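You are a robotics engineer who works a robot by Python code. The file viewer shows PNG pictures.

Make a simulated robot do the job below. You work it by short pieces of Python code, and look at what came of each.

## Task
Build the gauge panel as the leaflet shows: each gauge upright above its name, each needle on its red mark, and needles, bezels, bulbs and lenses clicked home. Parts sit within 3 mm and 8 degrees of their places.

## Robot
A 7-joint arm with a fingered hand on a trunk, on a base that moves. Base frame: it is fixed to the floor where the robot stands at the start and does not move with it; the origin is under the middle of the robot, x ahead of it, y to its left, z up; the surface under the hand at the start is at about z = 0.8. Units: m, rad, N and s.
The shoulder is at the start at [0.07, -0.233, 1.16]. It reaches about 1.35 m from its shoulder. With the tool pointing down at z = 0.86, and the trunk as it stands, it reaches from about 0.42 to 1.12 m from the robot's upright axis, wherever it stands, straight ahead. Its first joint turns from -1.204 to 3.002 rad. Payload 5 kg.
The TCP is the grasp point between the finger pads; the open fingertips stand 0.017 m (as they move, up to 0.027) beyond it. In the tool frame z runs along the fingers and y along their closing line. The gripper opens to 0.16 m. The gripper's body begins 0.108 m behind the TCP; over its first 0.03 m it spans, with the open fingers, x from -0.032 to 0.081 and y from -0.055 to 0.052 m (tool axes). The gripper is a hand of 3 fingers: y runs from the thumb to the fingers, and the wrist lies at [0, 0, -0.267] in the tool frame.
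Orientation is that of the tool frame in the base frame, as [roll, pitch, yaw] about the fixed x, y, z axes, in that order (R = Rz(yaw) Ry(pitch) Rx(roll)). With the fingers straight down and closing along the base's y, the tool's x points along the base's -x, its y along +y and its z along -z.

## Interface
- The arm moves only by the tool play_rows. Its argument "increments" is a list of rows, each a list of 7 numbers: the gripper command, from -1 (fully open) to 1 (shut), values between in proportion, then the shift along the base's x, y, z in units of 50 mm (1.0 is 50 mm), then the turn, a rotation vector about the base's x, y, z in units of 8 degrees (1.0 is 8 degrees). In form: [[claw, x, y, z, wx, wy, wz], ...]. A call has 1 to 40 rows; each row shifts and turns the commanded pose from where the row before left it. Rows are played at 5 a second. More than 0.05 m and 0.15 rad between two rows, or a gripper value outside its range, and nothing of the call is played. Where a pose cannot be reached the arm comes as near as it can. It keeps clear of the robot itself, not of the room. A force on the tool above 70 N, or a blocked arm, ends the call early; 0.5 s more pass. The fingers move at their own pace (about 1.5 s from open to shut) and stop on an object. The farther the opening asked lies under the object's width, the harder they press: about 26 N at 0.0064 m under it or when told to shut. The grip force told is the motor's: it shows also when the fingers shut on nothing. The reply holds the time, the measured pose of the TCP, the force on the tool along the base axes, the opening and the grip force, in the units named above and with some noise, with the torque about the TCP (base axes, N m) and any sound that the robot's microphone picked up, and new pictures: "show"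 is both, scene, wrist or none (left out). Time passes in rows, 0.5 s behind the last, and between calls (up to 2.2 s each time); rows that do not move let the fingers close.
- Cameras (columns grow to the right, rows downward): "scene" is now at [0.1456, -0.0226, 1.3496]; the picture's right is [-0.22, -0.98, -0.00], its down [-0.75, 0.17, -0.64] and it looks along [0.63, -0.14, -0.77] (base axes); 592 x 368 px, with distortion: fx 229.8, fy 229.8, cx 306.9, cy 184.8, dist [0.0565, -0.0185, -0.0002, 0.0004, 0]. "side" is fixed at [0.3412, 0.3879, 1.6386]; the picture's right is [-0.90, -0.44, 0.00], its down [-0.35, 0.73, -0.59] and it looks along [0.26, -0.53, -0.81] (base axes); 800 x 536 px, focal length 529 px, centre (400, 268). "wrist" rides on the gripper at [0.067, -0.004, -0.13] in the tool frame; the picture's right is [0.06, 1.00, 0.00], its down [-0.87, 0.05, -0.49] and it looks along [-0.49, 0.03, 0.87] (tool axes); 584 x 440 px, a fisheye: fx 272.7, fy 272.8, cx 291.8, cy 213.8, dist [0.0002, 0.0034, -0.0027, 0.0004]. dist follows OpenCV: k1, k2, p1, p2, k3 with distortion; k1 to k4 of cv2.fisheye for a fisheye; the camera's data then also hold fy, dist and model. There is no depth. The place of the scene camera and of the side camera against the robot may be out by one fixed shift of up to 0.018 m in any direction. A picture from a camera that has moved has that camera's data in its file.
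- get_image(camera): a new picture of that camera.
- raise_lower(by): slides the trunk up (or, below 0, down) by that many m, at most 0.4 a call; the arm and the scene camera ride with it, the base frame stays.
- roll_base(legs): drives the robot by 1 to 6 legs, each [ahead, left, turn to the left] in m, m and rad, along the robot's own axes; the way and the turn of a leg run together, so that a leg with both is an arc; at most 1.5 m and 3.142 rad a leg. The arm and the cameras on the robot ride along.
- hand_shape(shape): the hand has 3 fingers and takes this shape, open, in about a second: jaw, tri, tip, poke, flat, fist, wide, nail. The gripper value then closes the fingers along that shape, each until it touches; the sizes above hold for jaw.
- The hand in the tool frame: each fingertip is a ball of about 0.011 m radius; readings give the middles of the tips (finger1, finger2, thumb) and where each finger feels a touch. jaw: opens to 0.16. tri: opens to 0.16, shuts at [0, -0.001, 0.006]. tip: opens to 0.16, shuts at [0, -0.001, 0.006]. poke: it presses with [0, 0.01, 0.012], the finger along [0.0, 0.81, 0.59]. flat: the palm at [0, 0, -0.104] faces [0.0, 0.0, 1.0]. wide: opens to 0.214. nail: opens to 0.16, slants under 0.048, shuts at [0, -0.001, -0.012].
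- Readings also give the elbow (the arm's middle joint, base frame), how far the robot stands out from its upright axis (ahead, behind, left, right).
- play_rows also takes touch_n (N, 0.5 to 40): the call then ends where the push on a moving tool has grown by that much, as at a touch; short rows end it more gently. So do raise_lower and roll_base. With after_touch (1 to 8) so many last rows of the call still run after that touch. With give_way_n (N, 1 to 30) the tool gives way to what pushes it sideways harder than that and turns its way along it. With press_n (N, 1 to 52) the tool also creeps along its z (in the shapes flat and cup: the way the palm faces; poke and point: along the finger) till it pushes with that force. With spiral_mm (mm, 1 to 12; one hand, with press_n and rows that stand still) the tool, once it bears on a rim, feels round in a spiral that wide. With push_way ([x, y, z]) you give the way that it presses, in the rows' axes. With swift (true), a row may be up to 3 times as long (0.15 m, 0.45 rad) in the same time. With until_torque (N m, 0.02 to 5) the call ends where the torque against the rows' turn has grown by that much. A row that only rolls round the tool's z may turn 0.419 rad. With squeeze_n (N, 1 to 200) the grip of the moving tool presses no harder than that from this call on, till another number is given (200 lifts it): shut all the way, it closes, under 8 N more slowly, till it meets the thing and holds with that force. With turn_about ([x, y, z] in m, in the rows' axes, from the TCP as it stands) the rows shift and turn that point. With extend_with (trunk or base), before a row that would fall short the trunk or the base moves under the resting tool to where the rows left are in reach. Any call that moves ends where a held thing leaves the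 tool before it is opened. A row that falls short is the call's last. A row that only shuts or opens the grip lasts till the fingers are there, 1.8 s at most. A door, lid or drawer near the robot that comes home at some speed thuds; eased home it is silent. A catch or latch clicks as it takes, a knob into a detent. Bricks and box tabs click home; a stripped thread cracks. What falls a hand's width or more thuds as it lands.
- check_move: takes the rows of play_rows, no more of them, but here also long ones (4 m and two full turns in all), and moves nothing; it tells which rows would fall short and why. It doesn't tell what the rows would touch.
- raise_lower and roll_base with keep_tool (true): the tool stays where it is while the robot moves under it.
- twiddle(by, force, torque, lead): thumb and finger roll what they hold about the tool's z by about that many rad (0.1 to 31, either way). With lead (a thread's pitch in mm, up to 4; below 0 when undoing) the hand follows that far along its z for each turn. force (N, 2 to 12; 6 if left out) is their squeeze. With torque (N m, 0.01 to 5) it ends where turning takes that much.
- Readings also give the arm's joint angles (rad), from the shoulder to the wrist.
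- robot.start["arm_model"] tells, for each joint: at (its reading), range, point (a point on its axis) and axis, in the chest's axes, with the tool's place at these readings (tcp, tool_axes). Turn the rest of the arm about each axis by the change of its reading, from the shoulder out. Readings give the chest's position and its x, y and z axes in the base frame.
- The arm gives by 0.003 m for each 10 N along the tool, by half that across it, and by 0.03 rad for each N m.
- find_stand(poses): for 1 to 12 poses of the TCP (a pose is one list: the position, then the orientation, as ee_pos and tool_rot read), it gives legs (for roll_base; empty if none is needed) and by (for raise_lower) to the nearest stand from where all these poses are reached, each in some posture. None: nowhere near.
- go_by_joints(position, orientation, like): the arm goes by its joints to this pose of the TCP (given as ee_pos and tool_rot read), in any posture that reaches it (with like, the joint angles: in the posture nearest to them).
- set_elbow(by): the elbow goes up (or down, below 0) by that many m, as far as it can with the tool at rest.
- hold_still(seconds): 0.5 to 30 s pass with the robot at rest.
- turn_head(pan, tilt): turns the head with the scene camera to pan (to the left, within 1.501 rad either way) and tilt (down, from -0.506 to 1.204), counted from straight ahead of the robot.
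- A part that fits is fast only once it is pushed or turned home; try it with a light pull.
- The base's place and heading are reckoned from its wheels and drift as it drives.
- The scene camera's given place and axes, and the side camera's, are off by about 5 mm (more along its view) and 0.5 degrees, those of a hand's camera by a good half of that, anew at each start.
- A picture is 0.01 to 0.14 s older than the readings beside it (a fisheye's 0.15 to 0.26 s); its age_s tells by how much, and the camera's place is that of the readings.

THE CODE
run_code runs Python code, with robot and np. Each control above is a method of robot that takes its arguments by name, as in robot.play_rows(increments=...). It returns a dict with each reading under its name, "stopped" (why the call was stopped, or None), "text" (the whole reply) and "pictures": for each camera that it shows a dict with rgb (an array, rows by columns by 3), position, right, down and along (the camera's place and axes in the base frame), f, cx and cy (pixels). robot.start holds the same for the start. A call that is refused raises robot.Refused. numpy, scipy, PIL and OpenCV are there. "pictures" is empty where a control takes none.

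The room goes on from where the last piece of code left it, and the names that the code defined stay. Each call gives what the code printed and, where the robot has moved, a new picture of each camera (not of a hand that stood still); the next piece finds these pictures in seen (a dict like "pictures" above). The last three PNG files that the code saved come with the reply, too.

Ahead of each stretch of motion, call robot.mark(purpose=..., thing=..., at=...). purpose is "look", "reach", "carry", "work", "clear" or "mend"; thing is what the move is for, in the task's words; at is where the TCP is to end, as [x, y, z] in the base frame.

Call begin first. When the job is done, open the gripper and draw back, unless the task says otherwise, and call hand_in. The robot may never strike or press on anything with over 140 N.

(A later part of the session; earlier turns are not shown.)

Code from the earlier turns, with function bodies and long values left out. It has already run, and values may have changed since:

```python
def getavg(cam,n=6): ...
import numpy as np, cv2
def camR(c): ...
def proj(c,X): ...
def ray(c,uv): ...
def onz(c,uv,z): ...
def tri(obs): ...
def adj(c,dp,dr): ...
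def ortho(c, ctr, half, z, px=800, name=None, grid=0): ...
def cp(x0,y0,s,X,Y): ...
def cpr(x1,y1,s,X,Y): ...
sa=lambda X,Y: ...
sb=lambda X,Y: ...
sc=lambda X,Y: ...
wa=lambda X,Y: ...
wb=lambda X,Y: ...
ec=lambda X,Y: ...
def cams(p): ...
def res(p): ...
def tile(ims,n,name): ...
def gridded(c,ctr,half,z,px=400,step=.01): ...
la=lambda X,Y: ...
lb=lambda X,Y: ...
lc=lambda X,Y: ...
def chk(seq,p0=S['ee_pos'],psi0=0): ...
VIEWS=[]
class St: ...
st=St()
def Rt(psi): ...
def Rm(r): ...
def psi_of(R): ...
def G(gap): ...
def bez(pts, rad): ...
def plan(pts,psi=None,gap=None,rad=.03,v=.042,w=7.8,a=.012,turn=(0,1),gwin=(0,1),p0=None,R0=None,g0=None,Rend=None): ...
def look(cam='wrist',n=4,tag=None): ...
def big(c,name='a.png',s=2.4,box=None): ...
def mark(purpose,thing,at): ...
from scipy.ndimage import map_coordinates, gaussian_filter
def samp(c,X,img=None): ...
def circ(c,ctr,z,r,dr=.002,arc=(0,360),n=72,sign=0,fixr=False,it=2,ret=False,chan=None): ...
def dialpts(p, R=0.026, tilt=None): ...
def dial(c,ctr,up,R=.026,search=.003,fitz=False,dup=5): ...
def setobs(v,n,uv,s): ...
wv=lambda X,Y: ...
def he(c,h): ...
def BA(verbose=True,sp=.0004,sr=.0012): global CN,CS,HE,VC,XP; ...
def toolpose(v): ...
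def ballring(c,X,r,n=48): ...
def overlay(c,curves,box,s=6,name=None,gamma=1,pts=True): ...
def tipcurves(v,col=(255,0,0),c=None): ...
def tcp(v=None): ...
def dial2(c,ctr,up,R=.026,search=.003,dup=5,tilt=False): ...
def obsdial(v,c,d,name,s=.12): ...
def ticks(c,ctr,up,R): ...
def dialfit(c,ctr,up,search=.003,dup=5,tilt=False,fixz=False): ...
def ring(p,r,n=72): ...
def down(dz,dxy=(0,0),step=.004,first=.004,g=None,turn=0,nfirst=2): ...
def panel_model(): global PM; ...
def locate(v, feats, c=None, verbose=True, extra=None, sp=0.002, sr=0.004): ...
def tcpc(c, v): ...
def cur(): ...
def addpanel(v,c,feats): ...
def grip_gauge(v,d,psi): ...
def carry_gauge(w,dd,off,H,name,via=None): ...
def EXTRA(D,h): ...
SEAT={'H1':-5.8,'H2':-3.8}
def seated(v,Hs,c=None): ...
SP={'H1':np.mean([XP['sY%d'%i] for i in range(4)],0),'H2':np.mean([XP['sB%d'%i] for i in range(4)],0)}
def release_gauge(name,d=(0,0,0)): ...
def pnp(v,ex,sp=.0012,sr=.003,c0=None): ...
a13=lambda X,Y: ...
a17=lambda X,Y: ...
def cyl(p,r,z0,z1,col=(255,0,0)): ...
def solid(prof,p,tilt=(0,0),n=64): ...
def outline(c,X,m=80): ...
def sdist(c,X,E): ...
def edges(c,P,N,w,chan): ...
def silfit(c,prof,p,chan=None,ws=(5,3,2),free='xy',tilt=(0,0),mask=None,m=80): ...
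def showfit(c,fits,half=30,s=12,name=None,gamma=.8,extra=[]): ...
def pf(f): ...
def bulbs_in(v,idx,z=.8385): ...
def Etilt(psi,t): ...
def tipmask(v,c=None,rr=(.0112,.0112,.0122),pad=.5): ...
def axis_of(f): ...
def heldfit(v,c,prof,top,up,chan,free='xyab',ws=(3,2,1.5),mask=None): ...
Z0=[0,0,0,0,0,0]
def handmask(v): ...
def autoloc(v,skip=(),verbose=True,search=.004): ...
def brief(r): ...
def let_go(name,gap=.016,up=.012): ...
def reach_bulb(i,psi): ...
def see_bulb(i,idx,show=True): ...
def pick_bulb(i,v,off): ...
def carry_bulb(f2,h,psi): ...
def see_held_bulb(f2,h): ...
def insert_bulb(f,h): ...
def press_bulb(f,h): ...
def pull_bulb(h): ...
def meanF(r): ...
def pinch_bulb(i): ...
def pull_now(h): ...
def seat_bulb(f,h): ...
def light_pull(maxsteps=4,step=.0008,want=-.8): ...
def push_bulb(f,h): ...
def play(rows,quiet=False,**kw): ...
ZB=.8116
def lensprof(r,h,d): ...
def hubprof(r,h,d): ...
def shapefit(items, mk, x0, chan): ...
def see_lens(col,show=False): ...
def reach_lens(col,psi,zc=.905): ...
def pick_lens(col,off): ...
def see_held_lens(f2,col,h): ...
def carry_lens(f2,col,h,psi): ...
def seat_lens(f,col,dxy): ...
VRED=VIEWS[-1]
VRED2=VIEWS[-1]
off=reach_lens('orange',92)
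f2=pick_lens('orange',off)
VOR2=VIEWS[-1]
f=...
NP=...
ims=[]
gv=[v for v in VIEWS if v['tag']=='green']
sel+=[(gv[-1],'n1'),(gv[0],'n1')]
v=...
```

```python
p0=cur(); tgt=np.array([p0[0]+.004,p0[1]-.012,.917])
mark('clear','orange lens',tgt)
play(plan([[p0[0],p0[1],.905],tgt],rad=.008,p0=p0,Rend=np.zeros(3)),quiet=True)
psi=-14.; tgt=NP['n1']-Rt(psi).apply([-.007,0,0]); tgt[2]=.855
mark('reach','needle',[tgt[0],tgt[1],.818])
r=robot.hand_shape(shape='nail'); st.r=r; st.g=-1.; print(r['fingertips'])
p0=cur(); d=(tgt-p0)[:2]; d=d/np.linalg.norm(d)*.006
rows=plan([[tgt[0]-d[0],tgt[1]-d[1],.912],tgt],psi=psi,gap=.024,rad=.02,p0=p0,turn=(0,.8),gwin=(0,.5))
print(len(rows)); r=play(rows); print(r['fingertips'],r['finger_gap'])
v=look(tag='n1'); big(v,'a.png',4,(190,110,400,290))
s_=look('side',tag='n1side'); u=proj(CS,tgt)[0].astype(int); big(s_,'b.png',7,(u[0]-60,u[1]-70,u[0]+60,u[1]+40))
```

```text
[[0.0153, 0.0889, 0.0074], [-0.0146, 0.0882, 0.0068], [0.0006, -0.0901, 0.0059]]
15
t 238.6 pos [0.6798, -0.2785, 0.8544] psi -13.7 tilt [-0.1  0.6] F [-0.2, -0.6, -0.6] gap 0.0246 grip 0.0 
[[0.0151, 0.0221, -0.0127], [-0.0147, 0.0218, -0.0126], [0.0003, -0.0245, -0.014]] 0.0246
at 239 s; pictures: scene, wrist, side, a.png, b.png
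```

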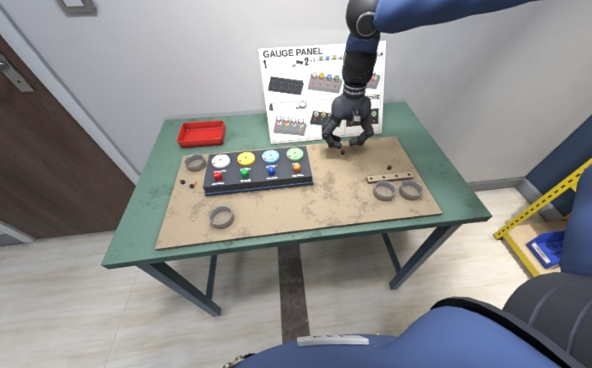

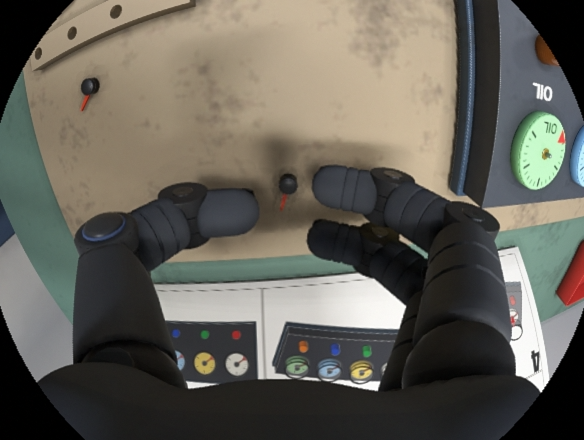

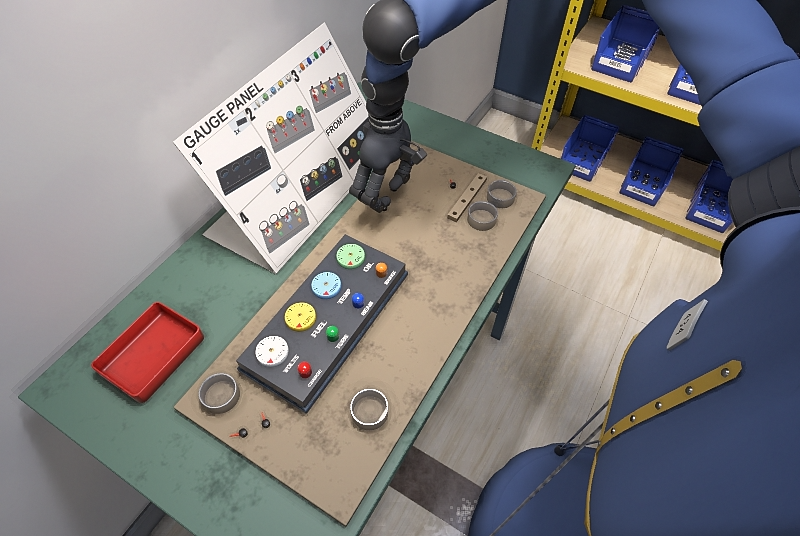

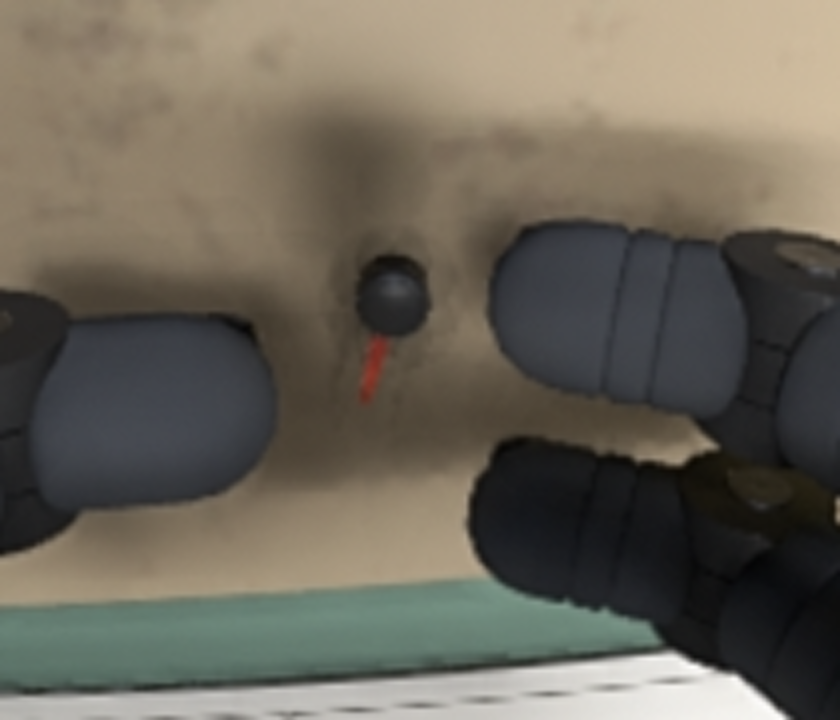

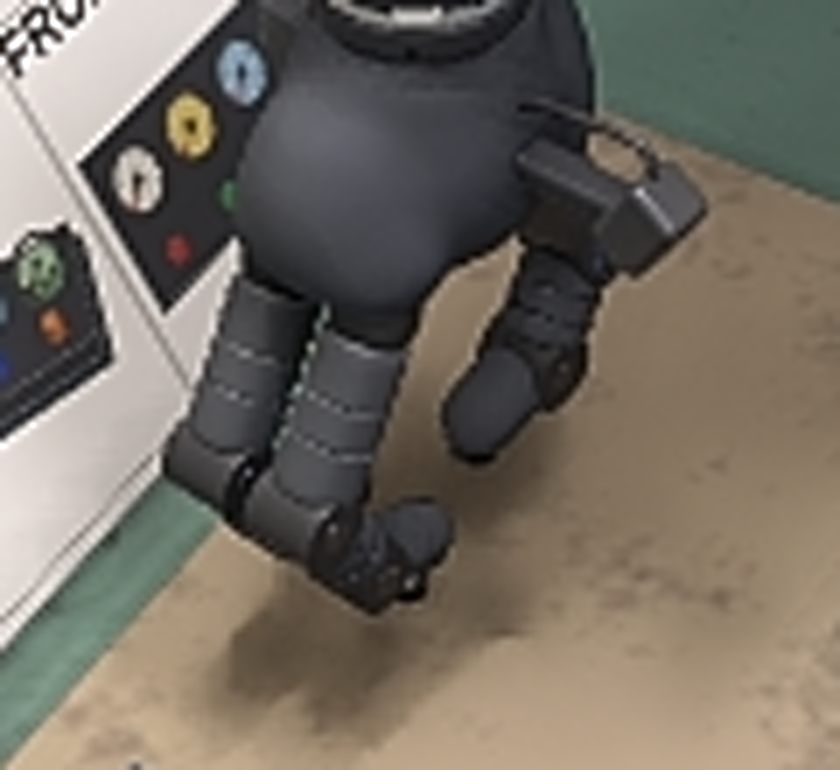

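```python
c=he(v,HE); p_,R_=toolpose(v)
def inT(uv,x=None,z=None,c=c,p_=p_,R_=R_):
    o=R_.T@(c['position']-p_); d=R_.T@ray(c,uv)[0]
    t=(x-o[0])/d[0] if x is not None else (z-o[2])/d[2]
    return ((o+d*t)*1000).round(1)
print('cam',R_.T@(c['position']-p_))
for nm,uv,xs in [('thumb dip',(183,190),(.012,.014)),('thumb pip',(103,226),(.014,.016)),('f1 dip',(394,175),(.026,.028)),('f1 pip',(473,213),(.027,.029)),('f2 dip',(378,232),(-.004,-.002)),('thumb nail',(252.5,190.5),(.006,.008,.01)),('f1 nail',(321,167),(.021,.023,.025)),('f2 nail',(315,220.5),(-.009,-.007,-.005))]:
    print(nm,[inT(uv,x=x) for x in xs])
ims=[overlay(c,[],(225,165,285,225),12,None,.45),overlay(c,[],(295,150,355,210),12,None,.45),overlay(c,[],(295,200,355,260),12,None,.35),overlay(s_,[],(u[0]-25,u[1]-25,u[0]+35,u[1]+35),12,None,.5)]
tile(ims,2,'a.png')
sc=look('scene',tag='n1scene'); us=proj(sc,tgt)[0].astype(int); overlay(sc,[],(us[0]-40,us[1]-45,us[0]+40,us[1]+25),12,'b.png',.6)
```

```text
cam [ 0.0646 -0.0018 -0.1282]
thumb dip [array([ 12. , -50. , -16.5]), array([ 14. , -48.2, -20.8])]
thumb pip [array([ 14. , -70.7, -54.7]), array([ 16. , -68. , -57.6])]
f1 dip [array([ 26. ,  46.6, -18.8]), array([ 28. ,  44.1, -24.5])]
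f1 pip [array([ 27. ,  67.7, -53.4]), array([ 29. ,  64. , -57.4])]
f2 dip [array([ -4. ,  45. , -19.5]), array([ -2. ,  43.6, -22.6])]
thumb nail [array([  6. , -18.4,  -1. ]), array([  8. , -17.8,  -5.4]), array([ 10. , -17.3,  -9.7])]
f1 nail [array([21. , 15.3, -1.7]), array([23. , 14.6, -7.6]), array([ 25. ,  13.8, -13.4])]
f2 nail [array([-9. , 15.2, -2.7]), array([-7. , 14.8, -6.1]), array([-5. , 14.3, -9.5])]
at 239 s; pictures: a.png, b.png
```

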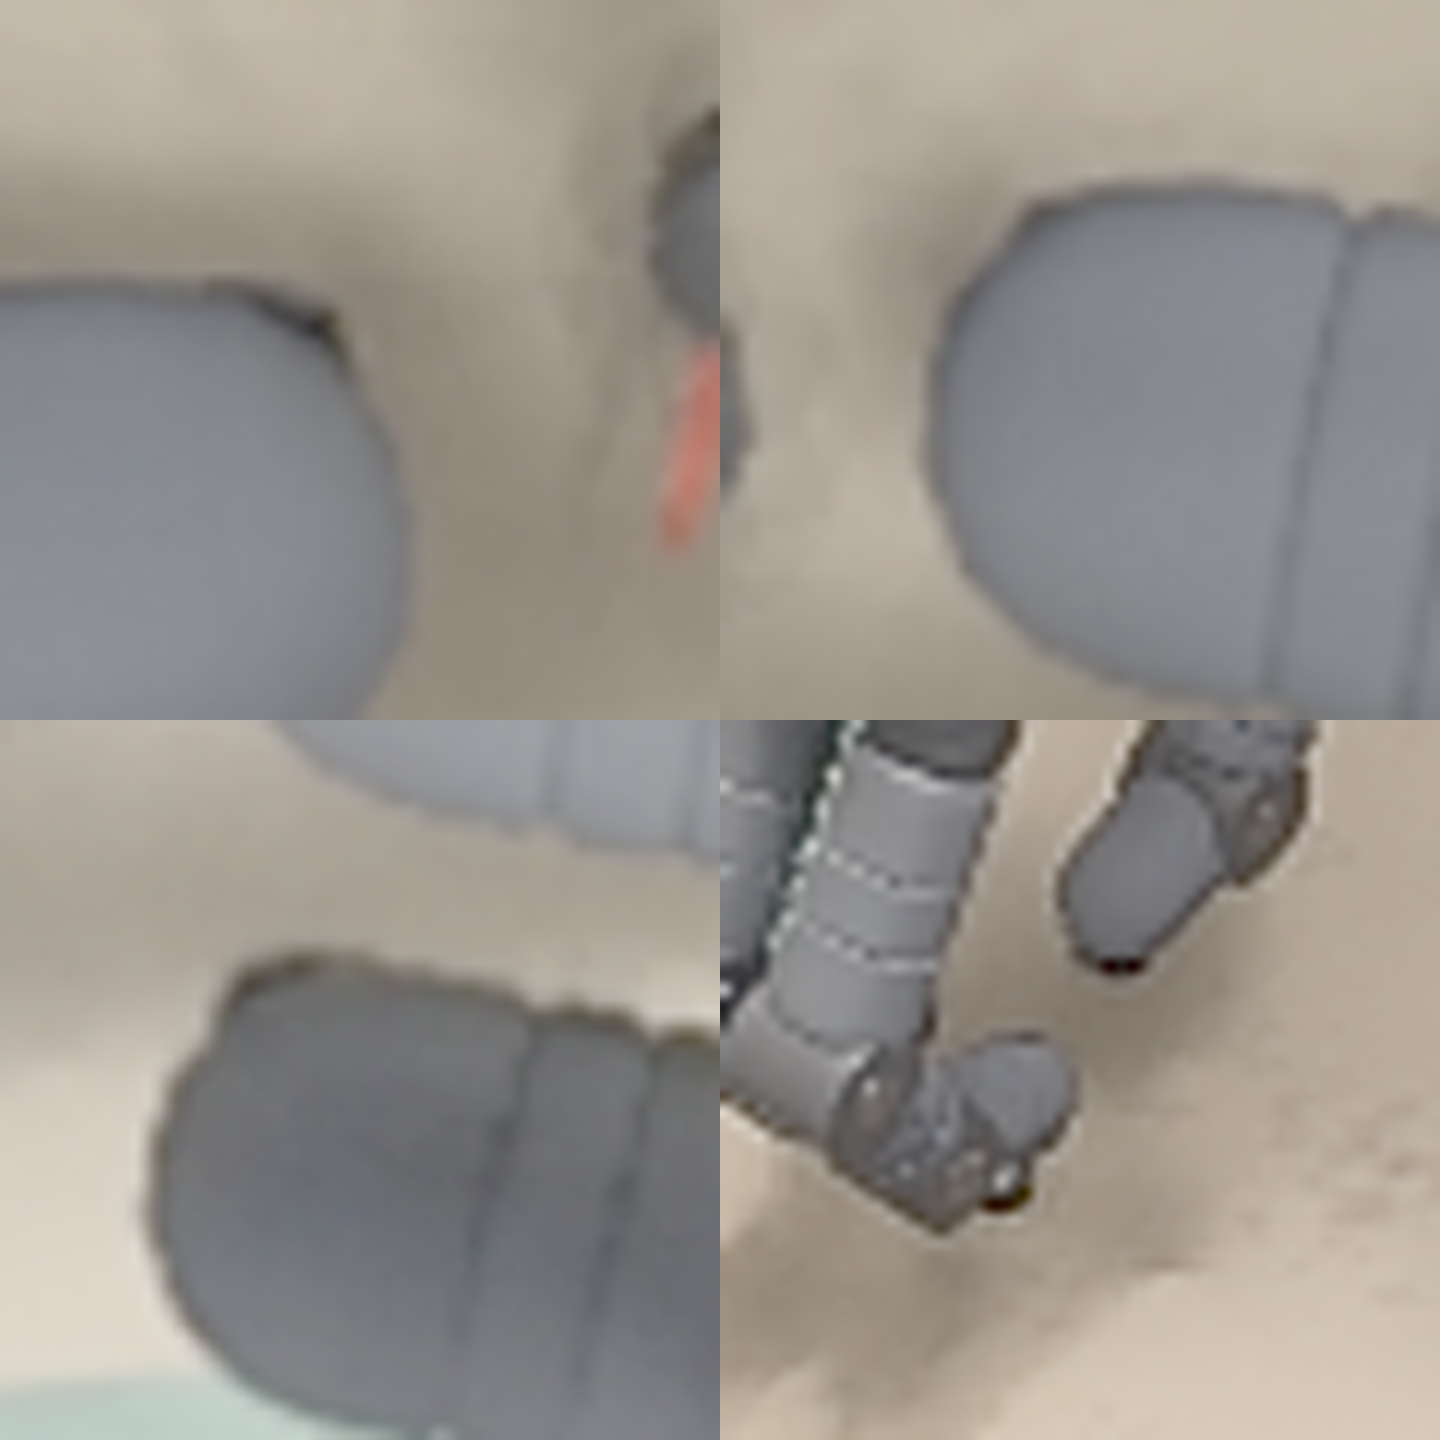

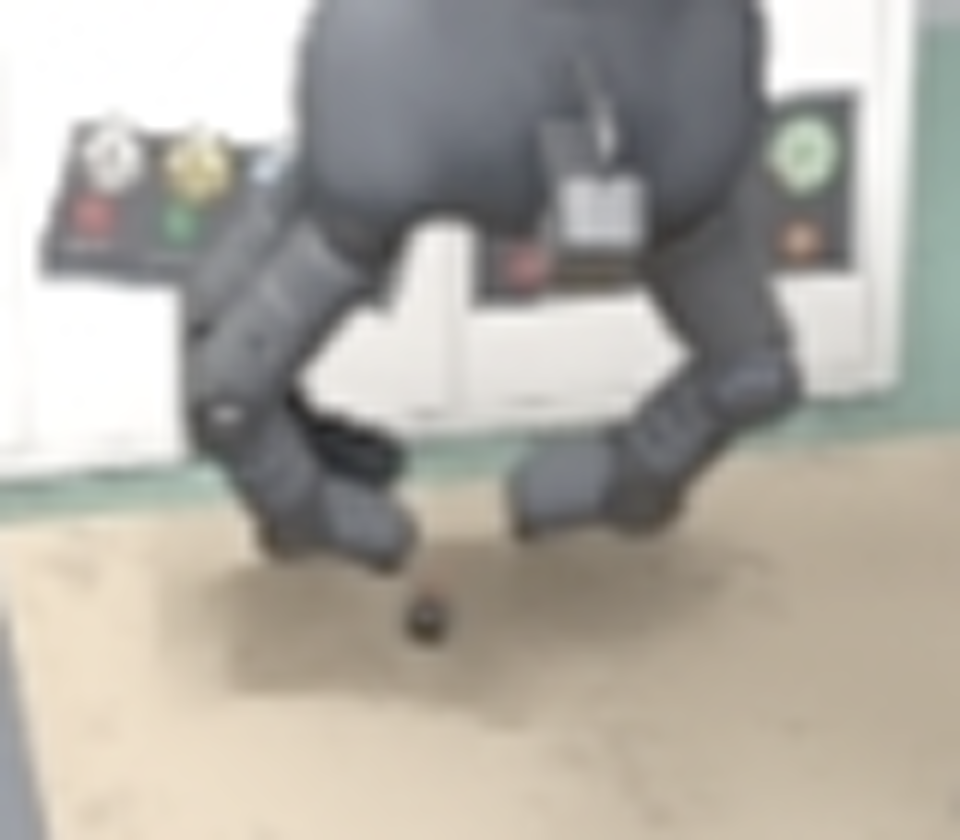

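```python
src='''
def pointer(c,hub,ang,hp=.003,r0=.0085,r1=.0205,w=.004,mask=None,it=2):
    # centre line of the red pointer on the plane hub z+hp; returns direction, sideways miss at the hub, number of cuts
    img=c['rgb'].astype(np.float32); red=img[...,0]-(img[...,1]+img[...,2])/2; b=0.; P=[]
    for k in range(it):
        e=np.array([np.cos(np.radians(ang)),np.sin(np.radians(ang)),0]); n=np.array([-e[1],e[0],0])
        rs=np.linspace(r0,r1,25); ts=np.linspace(-w,w,41); X=hub+[0,0,hp]+rs[:,None,None]*e+(ts+b)[None,:,None]*n
        uv=proj(c,X.reshape(-1,3)); V=map_coordinates(red,[uv[:,1],uv[:,0]],order=1,mode='nearest').reshape(25,41)
        V=V-np.percentile(V,30,axis=1)[:,None]; m=V.max(1); ok=m>max(12,.35*m.max()); Wt=np.maximum(V-.35*m[:,None],0)
        t=(Wt*ts).sum(1)/np.maximum(Wt.sum(1),1e-9)+b
        if ok.sum()<5: return None
        a1,a0=np.polyfit(rs[ok],t[ok],1); P=hub+[0,0,hp]+rs[ok,None]*e+t[ok,None]*n; ang+=np.degrees(np.arctan(a1)); b=a0; w=.003
    mid=P.mean(0)-hub
    return dict(ang=round(ang,1),miss=round(b,5),n=int(ok.sum()),P=P,angc=round(np.degrees(np.arctan2(mid[1],mid[0])),1),rmax=rs[ok].max())
'''
open('/workdir/runs/start0/lib13.py','w').write(src); exec(src)
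ND={'n1':-22,'n2':-49,'n3':33,'n4':-37}
VN1=v
sel=[(VRED2,'n4'),(VRED,'n4'),(VRED2,'n3'),(VOR2,'n4'),(gv[-1],'n1'),(VN1,'n1'),(VN1,'n2')]
def dark(c): return c
fits=[];ims=[]
for vv,n in sel:
    c=he(vv,HE); ff=silfit(c,hubprof(.0061,.0084,.0015),NP[n],chan=[.2,.6,.6],ws=(5,3,2),free='xys'); fits.append(ff)
    print(n,vv['tag'],(ff['p']-NP[n]).round(4),'s %.3f'%ff['s'],ff['med'],[(hp,)+tuple(pointer(c,ff['p'],ND[n],hp)[k] for k in ('ang','miss','angc','n')) for hp in (.002,.004)])
    ims+=showfit(c,[ff],24,10,None,.6)
tile(ims,3,'a.png')
```

```text
n4 heldlens [0.0007 0.0002 0.    ] s 1.014 0.13 [(0.002, np.float64(-36.6), np.float64(-4e-05), np.float64(-36.7), 25), (0.004, np.float64(-36.6), np.float64(-0.00059), np.float64(-38.9), 25)]
n4 red [-0.      0.0005  0.    ] s 1.009 0.09 [(0.002, np.float64(-36.7), np.float64(-2e-05), np.float64(-36.8), 25), (0.004, np.float64(-36.7), np.float64(-0.00045), np.float64(-38.5), 25)]
n3 heldlens [ 0.0013 -0.      0.    ] s 1.021 0.11 [(0.002, np.float64(37.9), np.float64(-0.00043), np.float64(36.2), 25), (0.004, np.float64(37.3), np.float64(-0.00085), np.float64(33.9), 24)]
n4 heldlens [ 0.0004 -0.001   0.    ] s 1.037 0.25 [(0.002, np.float64(-34.8), np.float64(-0.00063), np.float64(-37.3), 25), (0.004, np.float64(-34.6), np.float64(-0.0025), np.float64(-44.5), 24)]
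n1 green [ 0.0009 -0.0024  0.    ] s 1.001 0.2 [(0.002, np.float64(-24.2), np.float64(-1e-05), np.float64(-24.3), 22), (0.004, np.float64(-24.4), np.float64(-0.0018), np.float64(-31.7), 23)]
n1 n1 [-0.0003  0.0002  0.    ] s 1.008 0.13 [(0.002, np.float64(-23.6), np.float64(-0.00014), np.float64(-24.1), 24), (0.004, np.float64(-23.7), np.float64(-0.00028), np.float64(-24.9), 25)]
n2 n1 [0.0001 0.0005 0.    ] s 1.027 0.13 [(0.002, np.float64(-52.5), np.float64(0.00054), np.float64(-50.4), 25), (0.004, np.float64(-52.2), np.float64(0.00174), np.float64(-45.2), 24)]
at 239 s; pictures: a.png
```

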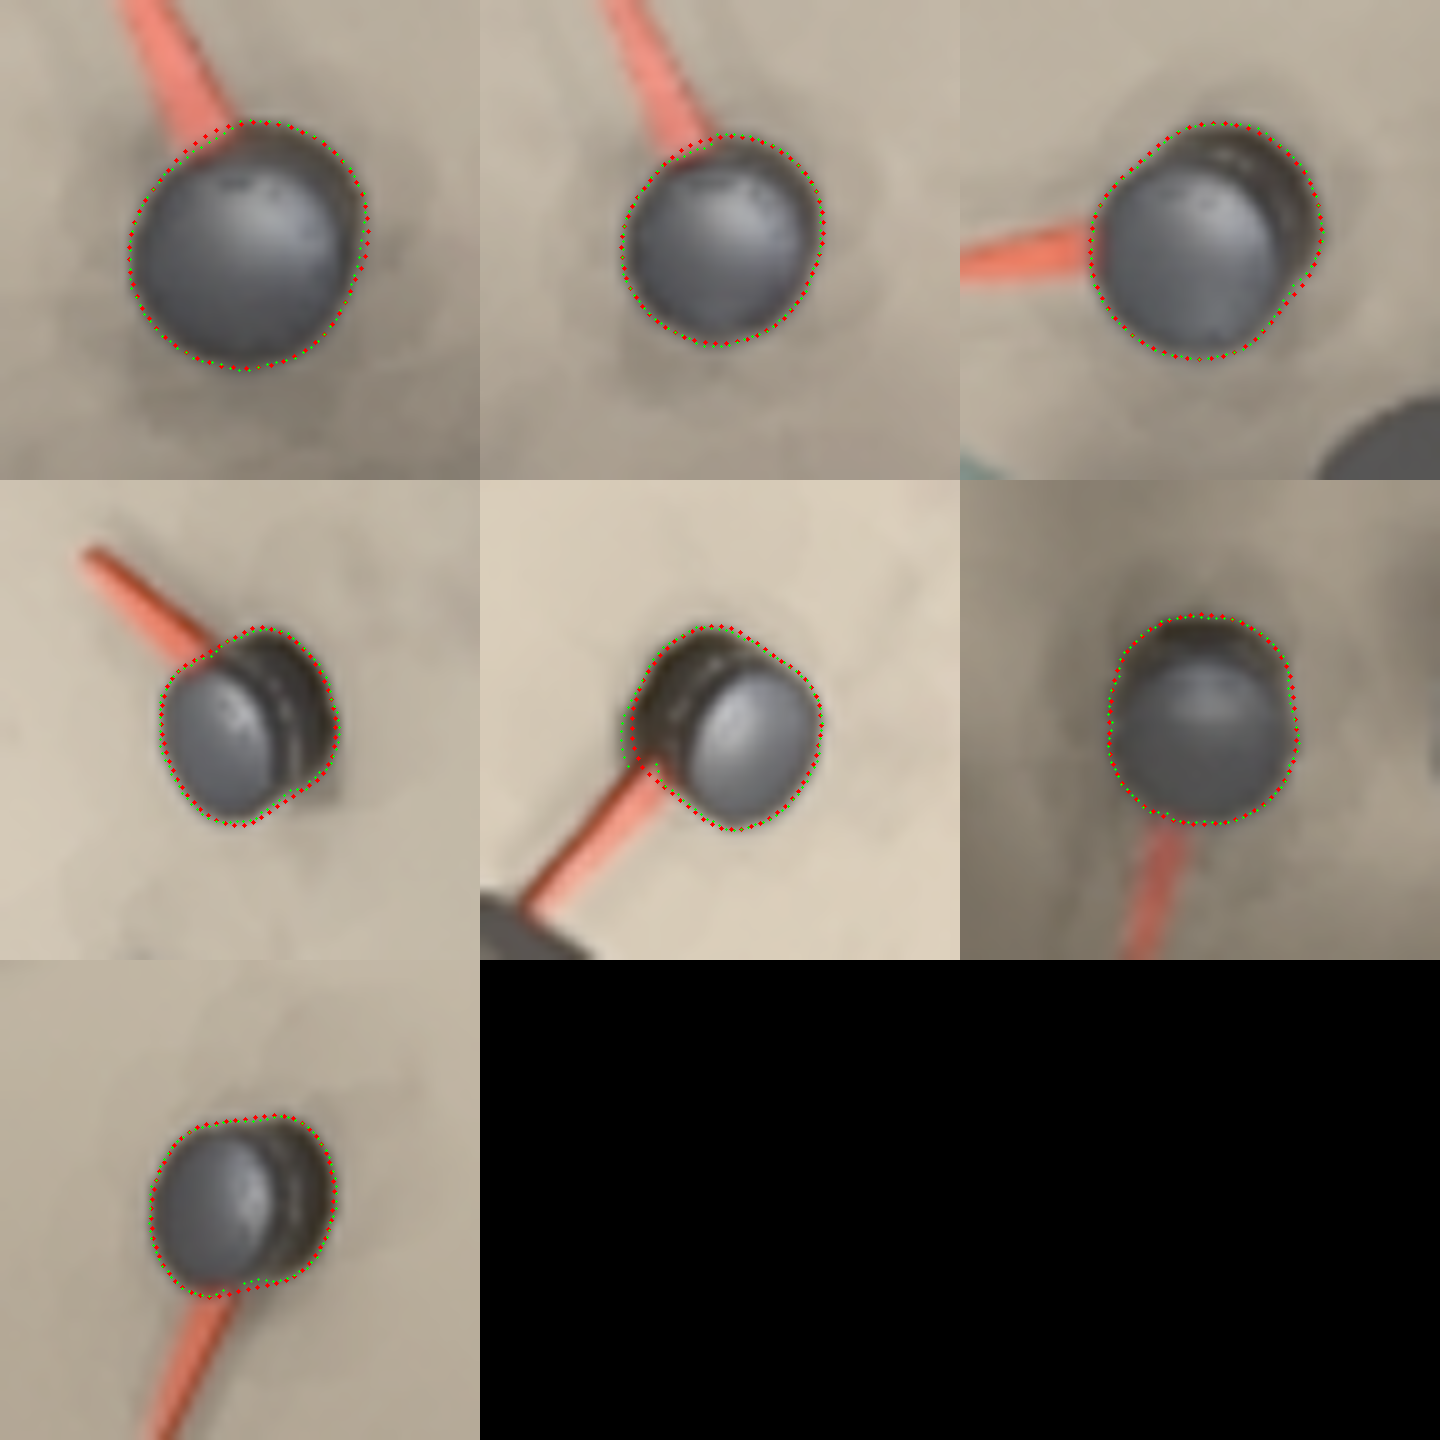

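```python
src='''
HUB=hubprof(.00617,.0084,.0015); NPIN=np.array([-.0069,-.0008,0])
def see_needle(n,show=None,ws=(6,3,2)):
    v=look(tag=n); c=he(v,HE); p_,R_=toolpose(v); z=cur()[2]
    f=silfit(c,HUB,NP[n]+[0,0,p_[2]-z],chan=[.2,.6,.6],ws=ws,mask=tipmask(v,pad=1.5)); f['off']=R_.T@(f['p']-p_)
    pt=pointer(c,f['p'],ND[n],.0018); f['pt']=pt; f['v']=v
    print(n,(f['p']-NP[n]).round(4),f['med'],f['n'],'in tool',f['off'],pt and [pt[k] for k in ('ang','miss','angc','n')])
    if show: showfit(c,[f],45,9,show,.6,extra=[(pt['P'],(0,255,255))] if pt else [])
    return f
'''
open('/workdir/runs/start0/lib13.py','a').write(src); exec(src)
ND.update(n1=-24,n2=-51,n3=37,n4=-36.7)
fn=see_needle('n1')
psi=psi_of(Rm(st.r)); e=Rt(psi).apply([*(fn['off']-NPIN)[:2],0])[:2]; print(e)
rows=down(cur()[2]-.816,e,step=.005,first=.012)
# level the 0.6 deg lean on the way
E0=(Rm(st.r)*Rt(psi).inv()).as_rotvec(); print(np.degrees(E0))
r=play(rows,touch_n=2.5)
fn=see_needle('n1','a.png'); print(r['fingertips'])
```

```text
n1 [-0.0003  0.0002  0.    ] 0.11 80 in tool [-0.0062 -0.0001  0.0428] [np.float64(-23.7), np.float64(-0.0001), np.float64(-24.0), 24]
[-0.0006  0.0009]
[ 0.5883  0.0922 -0.0011]
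t 240.7 pos [0.6785, -0.2764, 0.8173] psi -13.7 tilt [-0.1  0.6] F [-0.6, -0.1, 0.7] gap 0.0245 grip 0.1 
n1 [-0.0002 -0.0001 -0.    ] 0.18 79 in tool [-0.0065  0.0004  0.0057] [np.float64(-23.0), np.float64(-0.00026), np.float64(-24.0), 23]
[[0.0151, 0.0221, -0.0127], [-0.0149, 0.0232, -0.0115], [-0.0001, -0.0241, -0.013]]
at 241 s; pictures: scene, wrist, side, a.png
```

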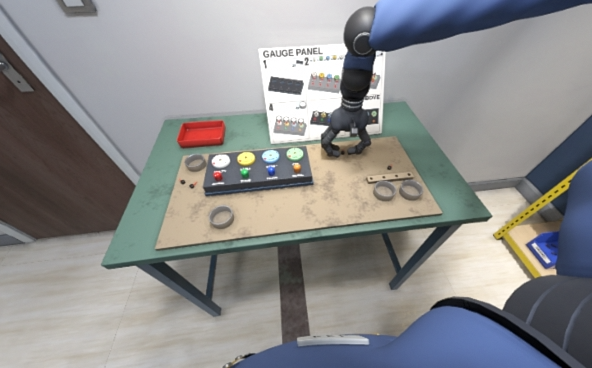

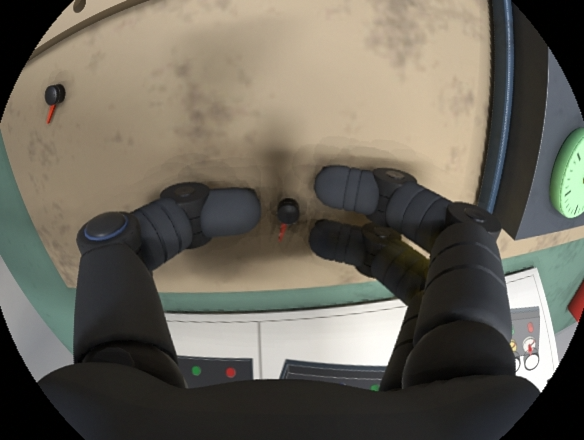

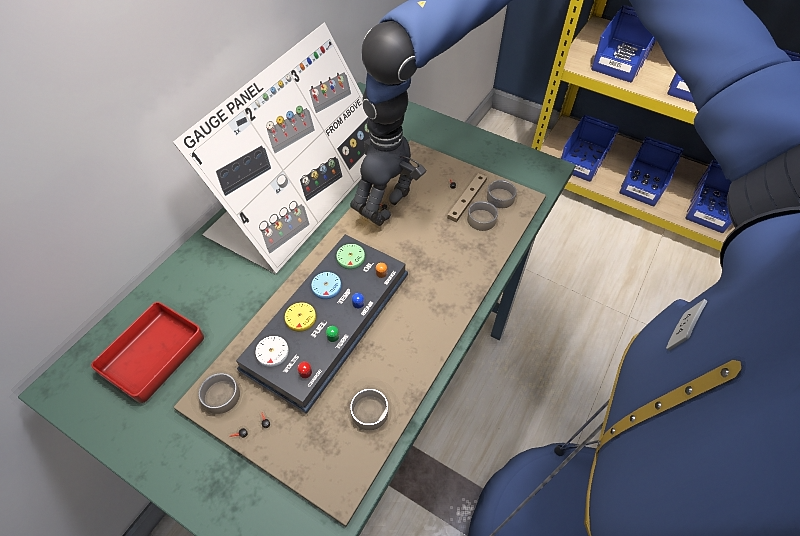

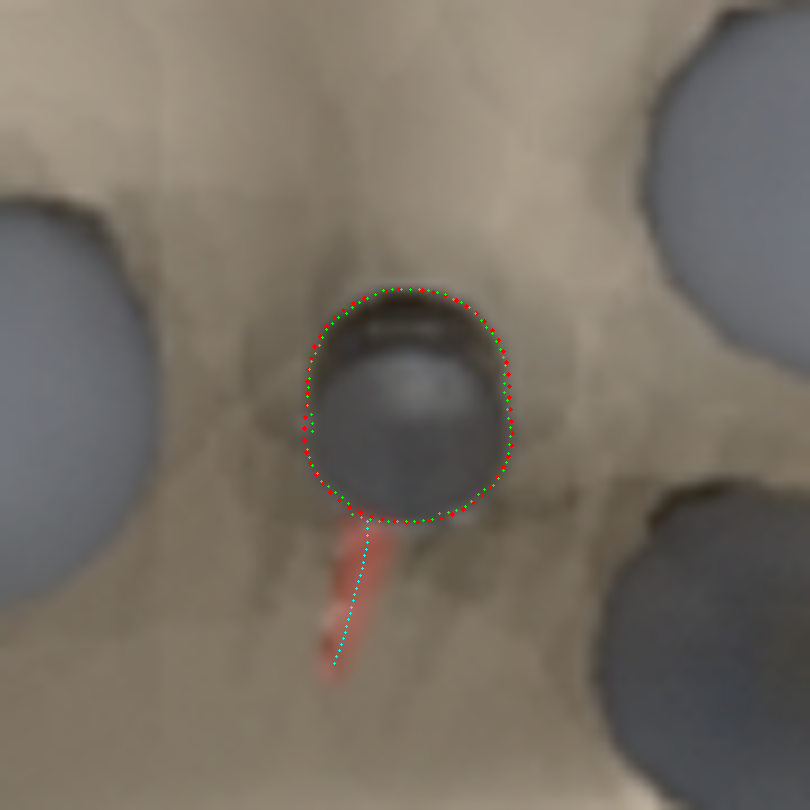

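```python
e=Rt(psi).apply([.0003,.0005,0])
g=st.g
r=play([[g,e[0]/.05,e[1]/.05,-.002/.05,0,0,0],[g,*Z0],[g,*Z0],[g,*Z0]],press_n=3); print(r['fingertips'])
fn=see_needle('n1')
if np.abs(fn['off'][0]-NPIN[0])<.0015 and abs(cur()[2]-.812)<.003:
    r=play([[1,*Z0]]*3,press_n=3,squeeze_n=5)
    v=look(tag='heldneedle'); overlay(he(v,HE),[],(240,160,340,260),9,'a.png',.5)
```

```text
t 241.7 pos [0.6779, -0.2779, 0.8112] psi -13.7 tilt [-0.1  0.6] F [0.7, 0.6, 0.1] gap 0.0245 grip 0.1 mean force: [0.4, 0.08, -0.25]
[[0.0151, 0.0221, -0.0127], [-0.0149, 0.0232, -0.0115], [-0.0001, -0.0241, -0.013]]
n1 [ 0.0009 -0.0022  0.0006] 0.17 79 in tool [-0.0066 -0.0006  0.0004] [np.float64(-22.8), np.float64(-0.00041), np.float64(-24.3), 22]
t 244.1 pos [0.6779, -0.2757, 0.8107] psi -13.7 tilt [-0.   0.6] F [-0.3, -0.3, 2.9] gap 0.0025 grip 5.0 mean force: [-0.33, 0.71, 3.17] | fingertips: [[0.0148, 0.0085, -0.0132], [-0.0145, 0.0126, -0.0114], [0.0002, -0.0138, -0.013]] | touch: [-, [-0.0099, 0.0055, -0.0052], [-0.006, -0.0065, -0.0056]]
at 244 s; pictures: scene, wrist, side, a.png
```

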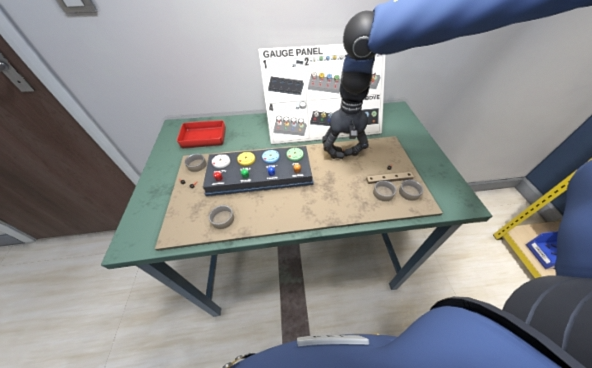

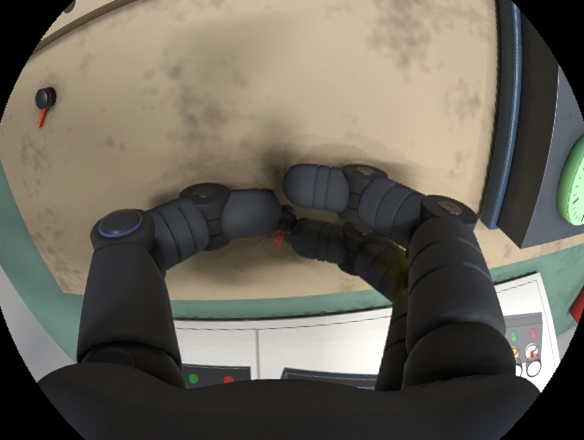

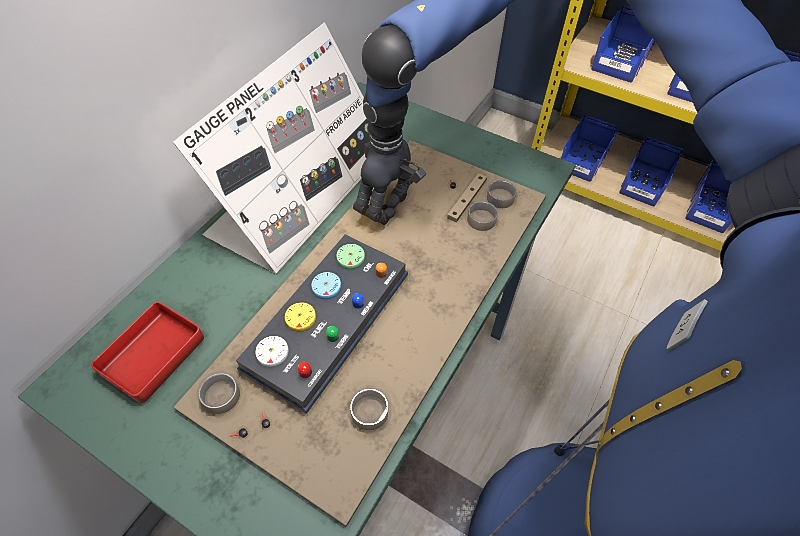

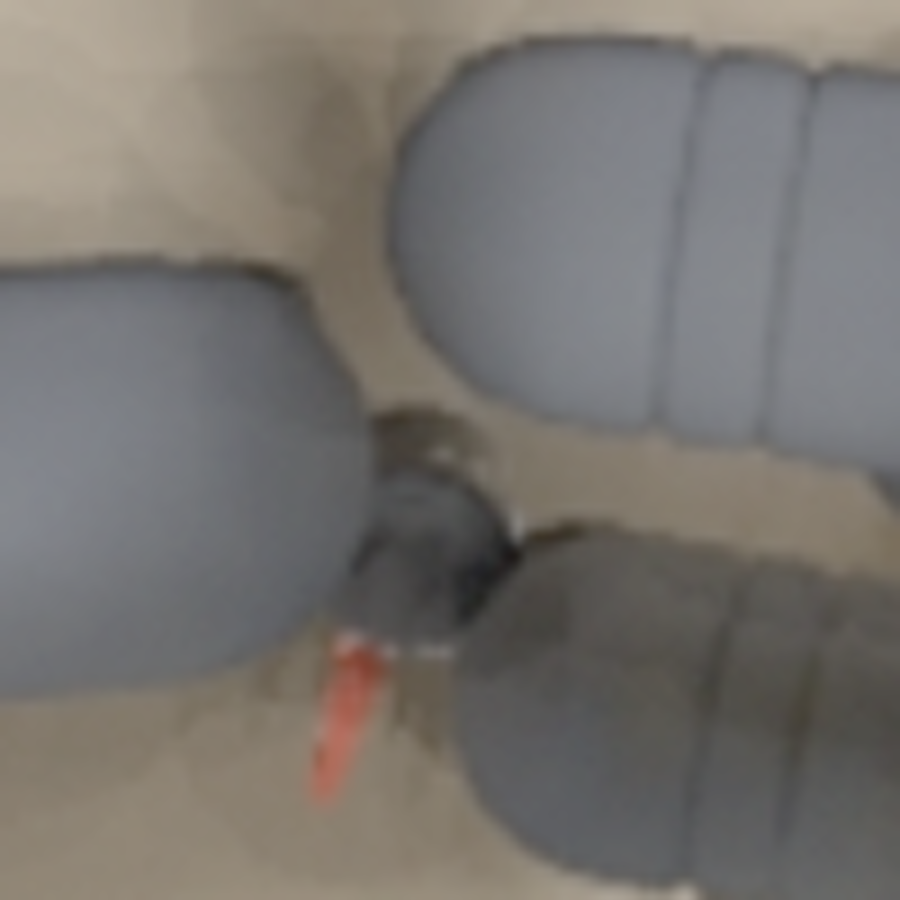

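```python
v=look(n=8,tag='heldneedle'); c=he(v,HE); p_,R_=toolpose(v)
top=np.array([-.0075,-.0006,fn['off'][2]-.0005])
fh=heldfit(v,c,HUB,top,[0,0,-1],[.2,.6,.6],ws=(4,3,2))
fh0=heldfit(v,c,HUB,top,[0,0,-1],[.2,.6,.6],free='xy',ws=(4,3,2))
pt=pointer(c,fh['p'],ND['n1'],.0018,r0=.011); print([pt[k] for k in ('ang','miss','angc','n')])
ims=showfit(c,[fh,fh0],22,16,None,.45,extra=[(pt['P'],(0,255,255))])
vb=fn['v']
ims+=[overlay(c,[],(266,196,310,240),16,None,.45),overlay(he(vb,HE),[],(266,196,310,240),16,None,.45)]
tile(ims,2,'a.png')
```

```text
top in tool [-0.0074 -0.0015 -0.0001] lean in tool [-5.5  4.3] lean in base [6.3 2.2] med 0.12 n 44
top in tool [-0.0077 -0.0012 -0.0001] lean in tool [0. 0.] lean in base [-0.  -0.7] med 0.17 n 44
[np.float64(-23.8), np.float64(-2e-05), np.float64(-23.9), 25]
at 244 s; pictures: a.png
```

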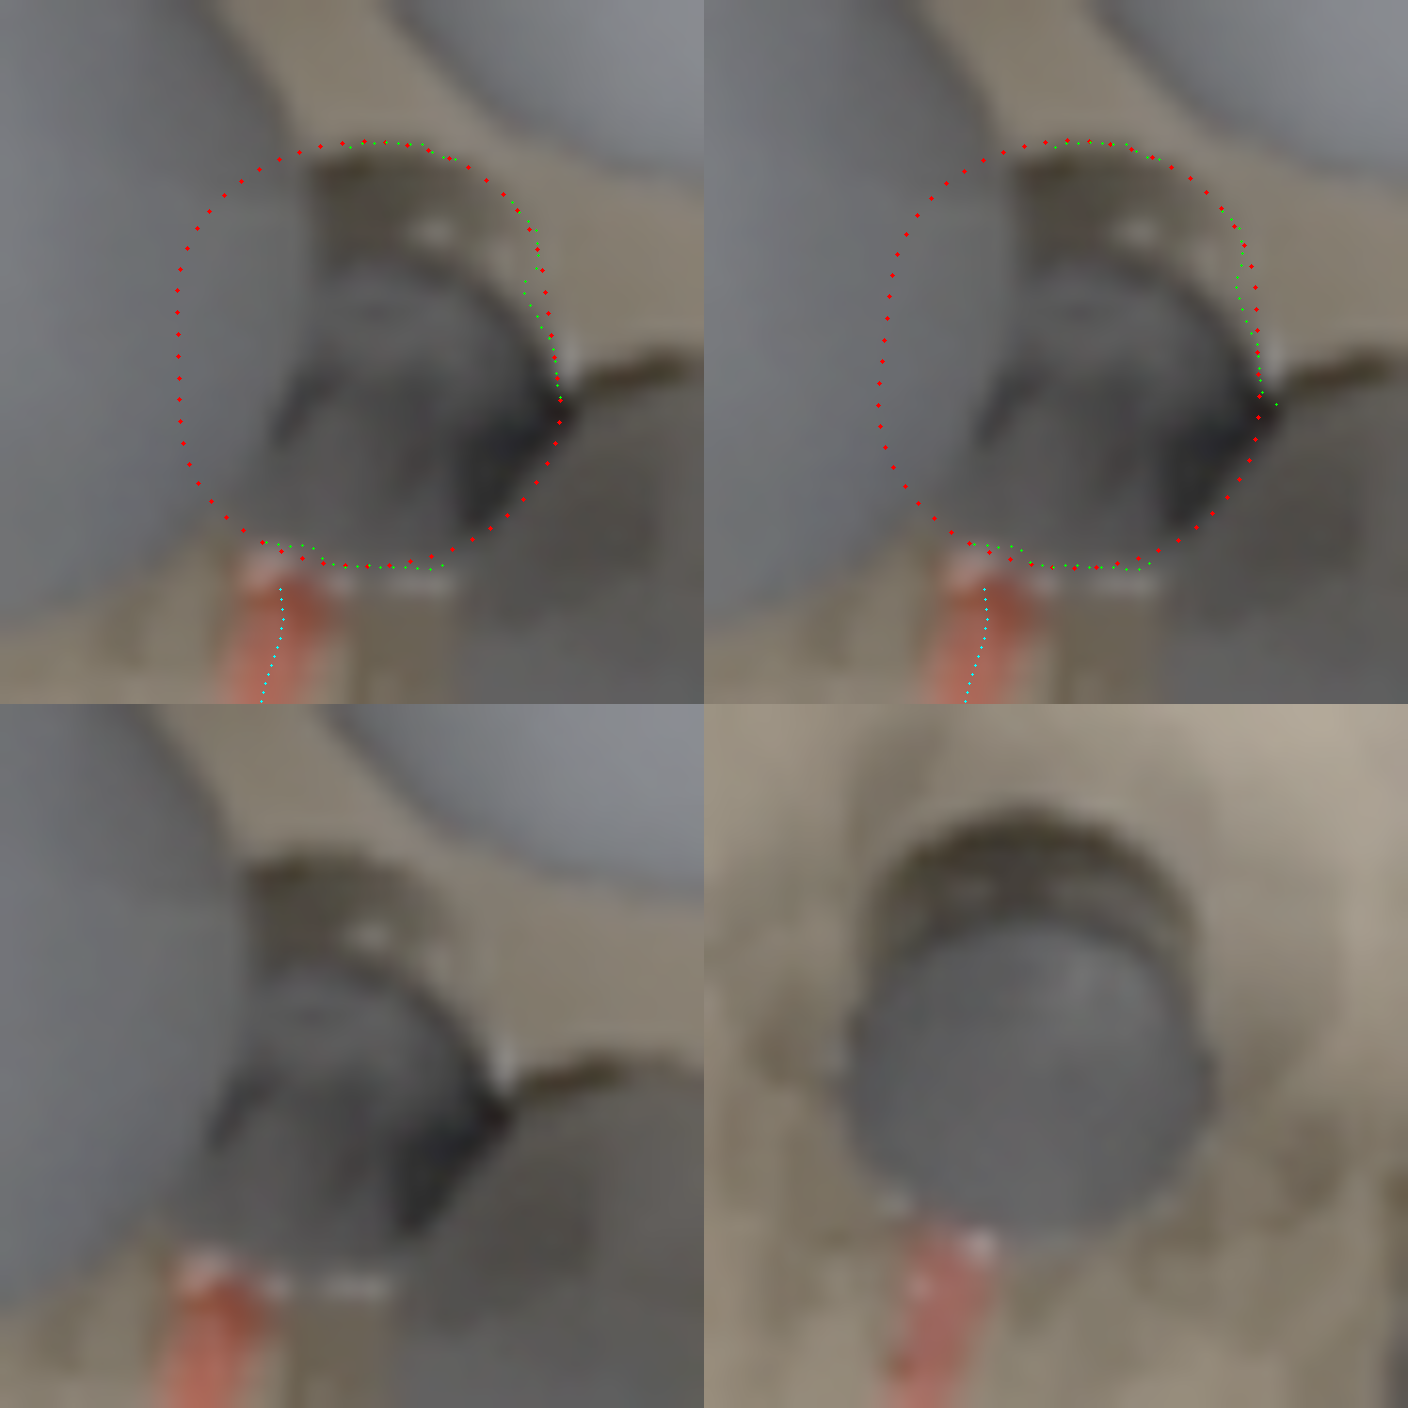

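```python
VH=v; FH=dict(off=np.array([-.0076,-.0012,-.0005]),rel=-23.9-psi_of(Rm(st.r)))
byt={}
for i,vv in enumerate(VIEWS): byt[vv['tag']]=vv
ims=[]; MK={}
for H,tags in [('H0',['overh0','overh1']),('H1',['overh0','redset']),('H2',['overh1','greenset']),('H3',['overh2','blueset'])]:
    for t in tags:
        vv=byt[t]; c=autoloc(vv,verbose=False); im,X,Y=ortho(c,SP[H],.028,SP[H][2],px=350)
        I=im.astype(float); red=(I[...,0]-I[...,1])/(I[...,0]+I[...,1]+1); rr=np.hypot(X-SP[H][0],Y-SP[H][1]); w=np.maximum(red-.25,0)*(rr>.012)*(rr<.0255)
        a=np.degrees(np.arctan2((w*(Y-SP[H][1])).sum(),(w*(X-SP[H][0])).sum())); print(H,t,'mark %.1f'%a,'seat+125 %.1f'%(SEAT[H]+125),SP[H]-PM[H]); MK.setdefault(H,[]).append(a)
        ims.append(im)
tile(ims,4,'a.png')
ims=[]
for H,t in [('H0','overh0'),('H1','overh0'),('H2','overh1'),('H3','blueset'),('H0','overh1'),('H2','orangeset')]:
    vv=byt[t]; c=autoloc(vv,verbose=False); u=proj(c,SP[H]+[0,0,.002])[0].round().astype(int)
    ims.append(overlay(c,[(ring(SP[H],.0045,16),(0,255,255)),(SP[H]+np.outer([0,.002,.004,.006],[0,0,1]),(255,0,0))],(u[0]-14,u[1]-14,u[0]+14,u[1]+14),16,None,.9))
tile(ims,3,'b.png')
```

```text
H0 overh0 mark 118.8 seat+125 119.2 [-0.0004 -0.0001  0.0105]
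H0 overh1 mark 119.1 seat+125 119.2 [-0.0004 -0.0001  0.0105]
H1 overh0 mark 118.8 seat+125 119.1 [-0.0001 -0.0004  0.0107]
H1 redset mark 118.6 seat+125 119.1 [-0.0001 -0.0004  0.0107]
H2 overh1 mark 121.1 seat+125 121.1 [ 0.     -0.      0.0107]
H2 greenset mark 121.1 seat+125 121.1 [ 0.     -0.      0.0107]
H3 overh2 mark 118.0 seat+125 118.1 [-0.0003 -0.0002  0.0102]
H3 blueset mark 118.0 seat+125 118.1 [-0.0003 -0.0002  0.0102]
at 244 s; pictures: a.png, b.png
```

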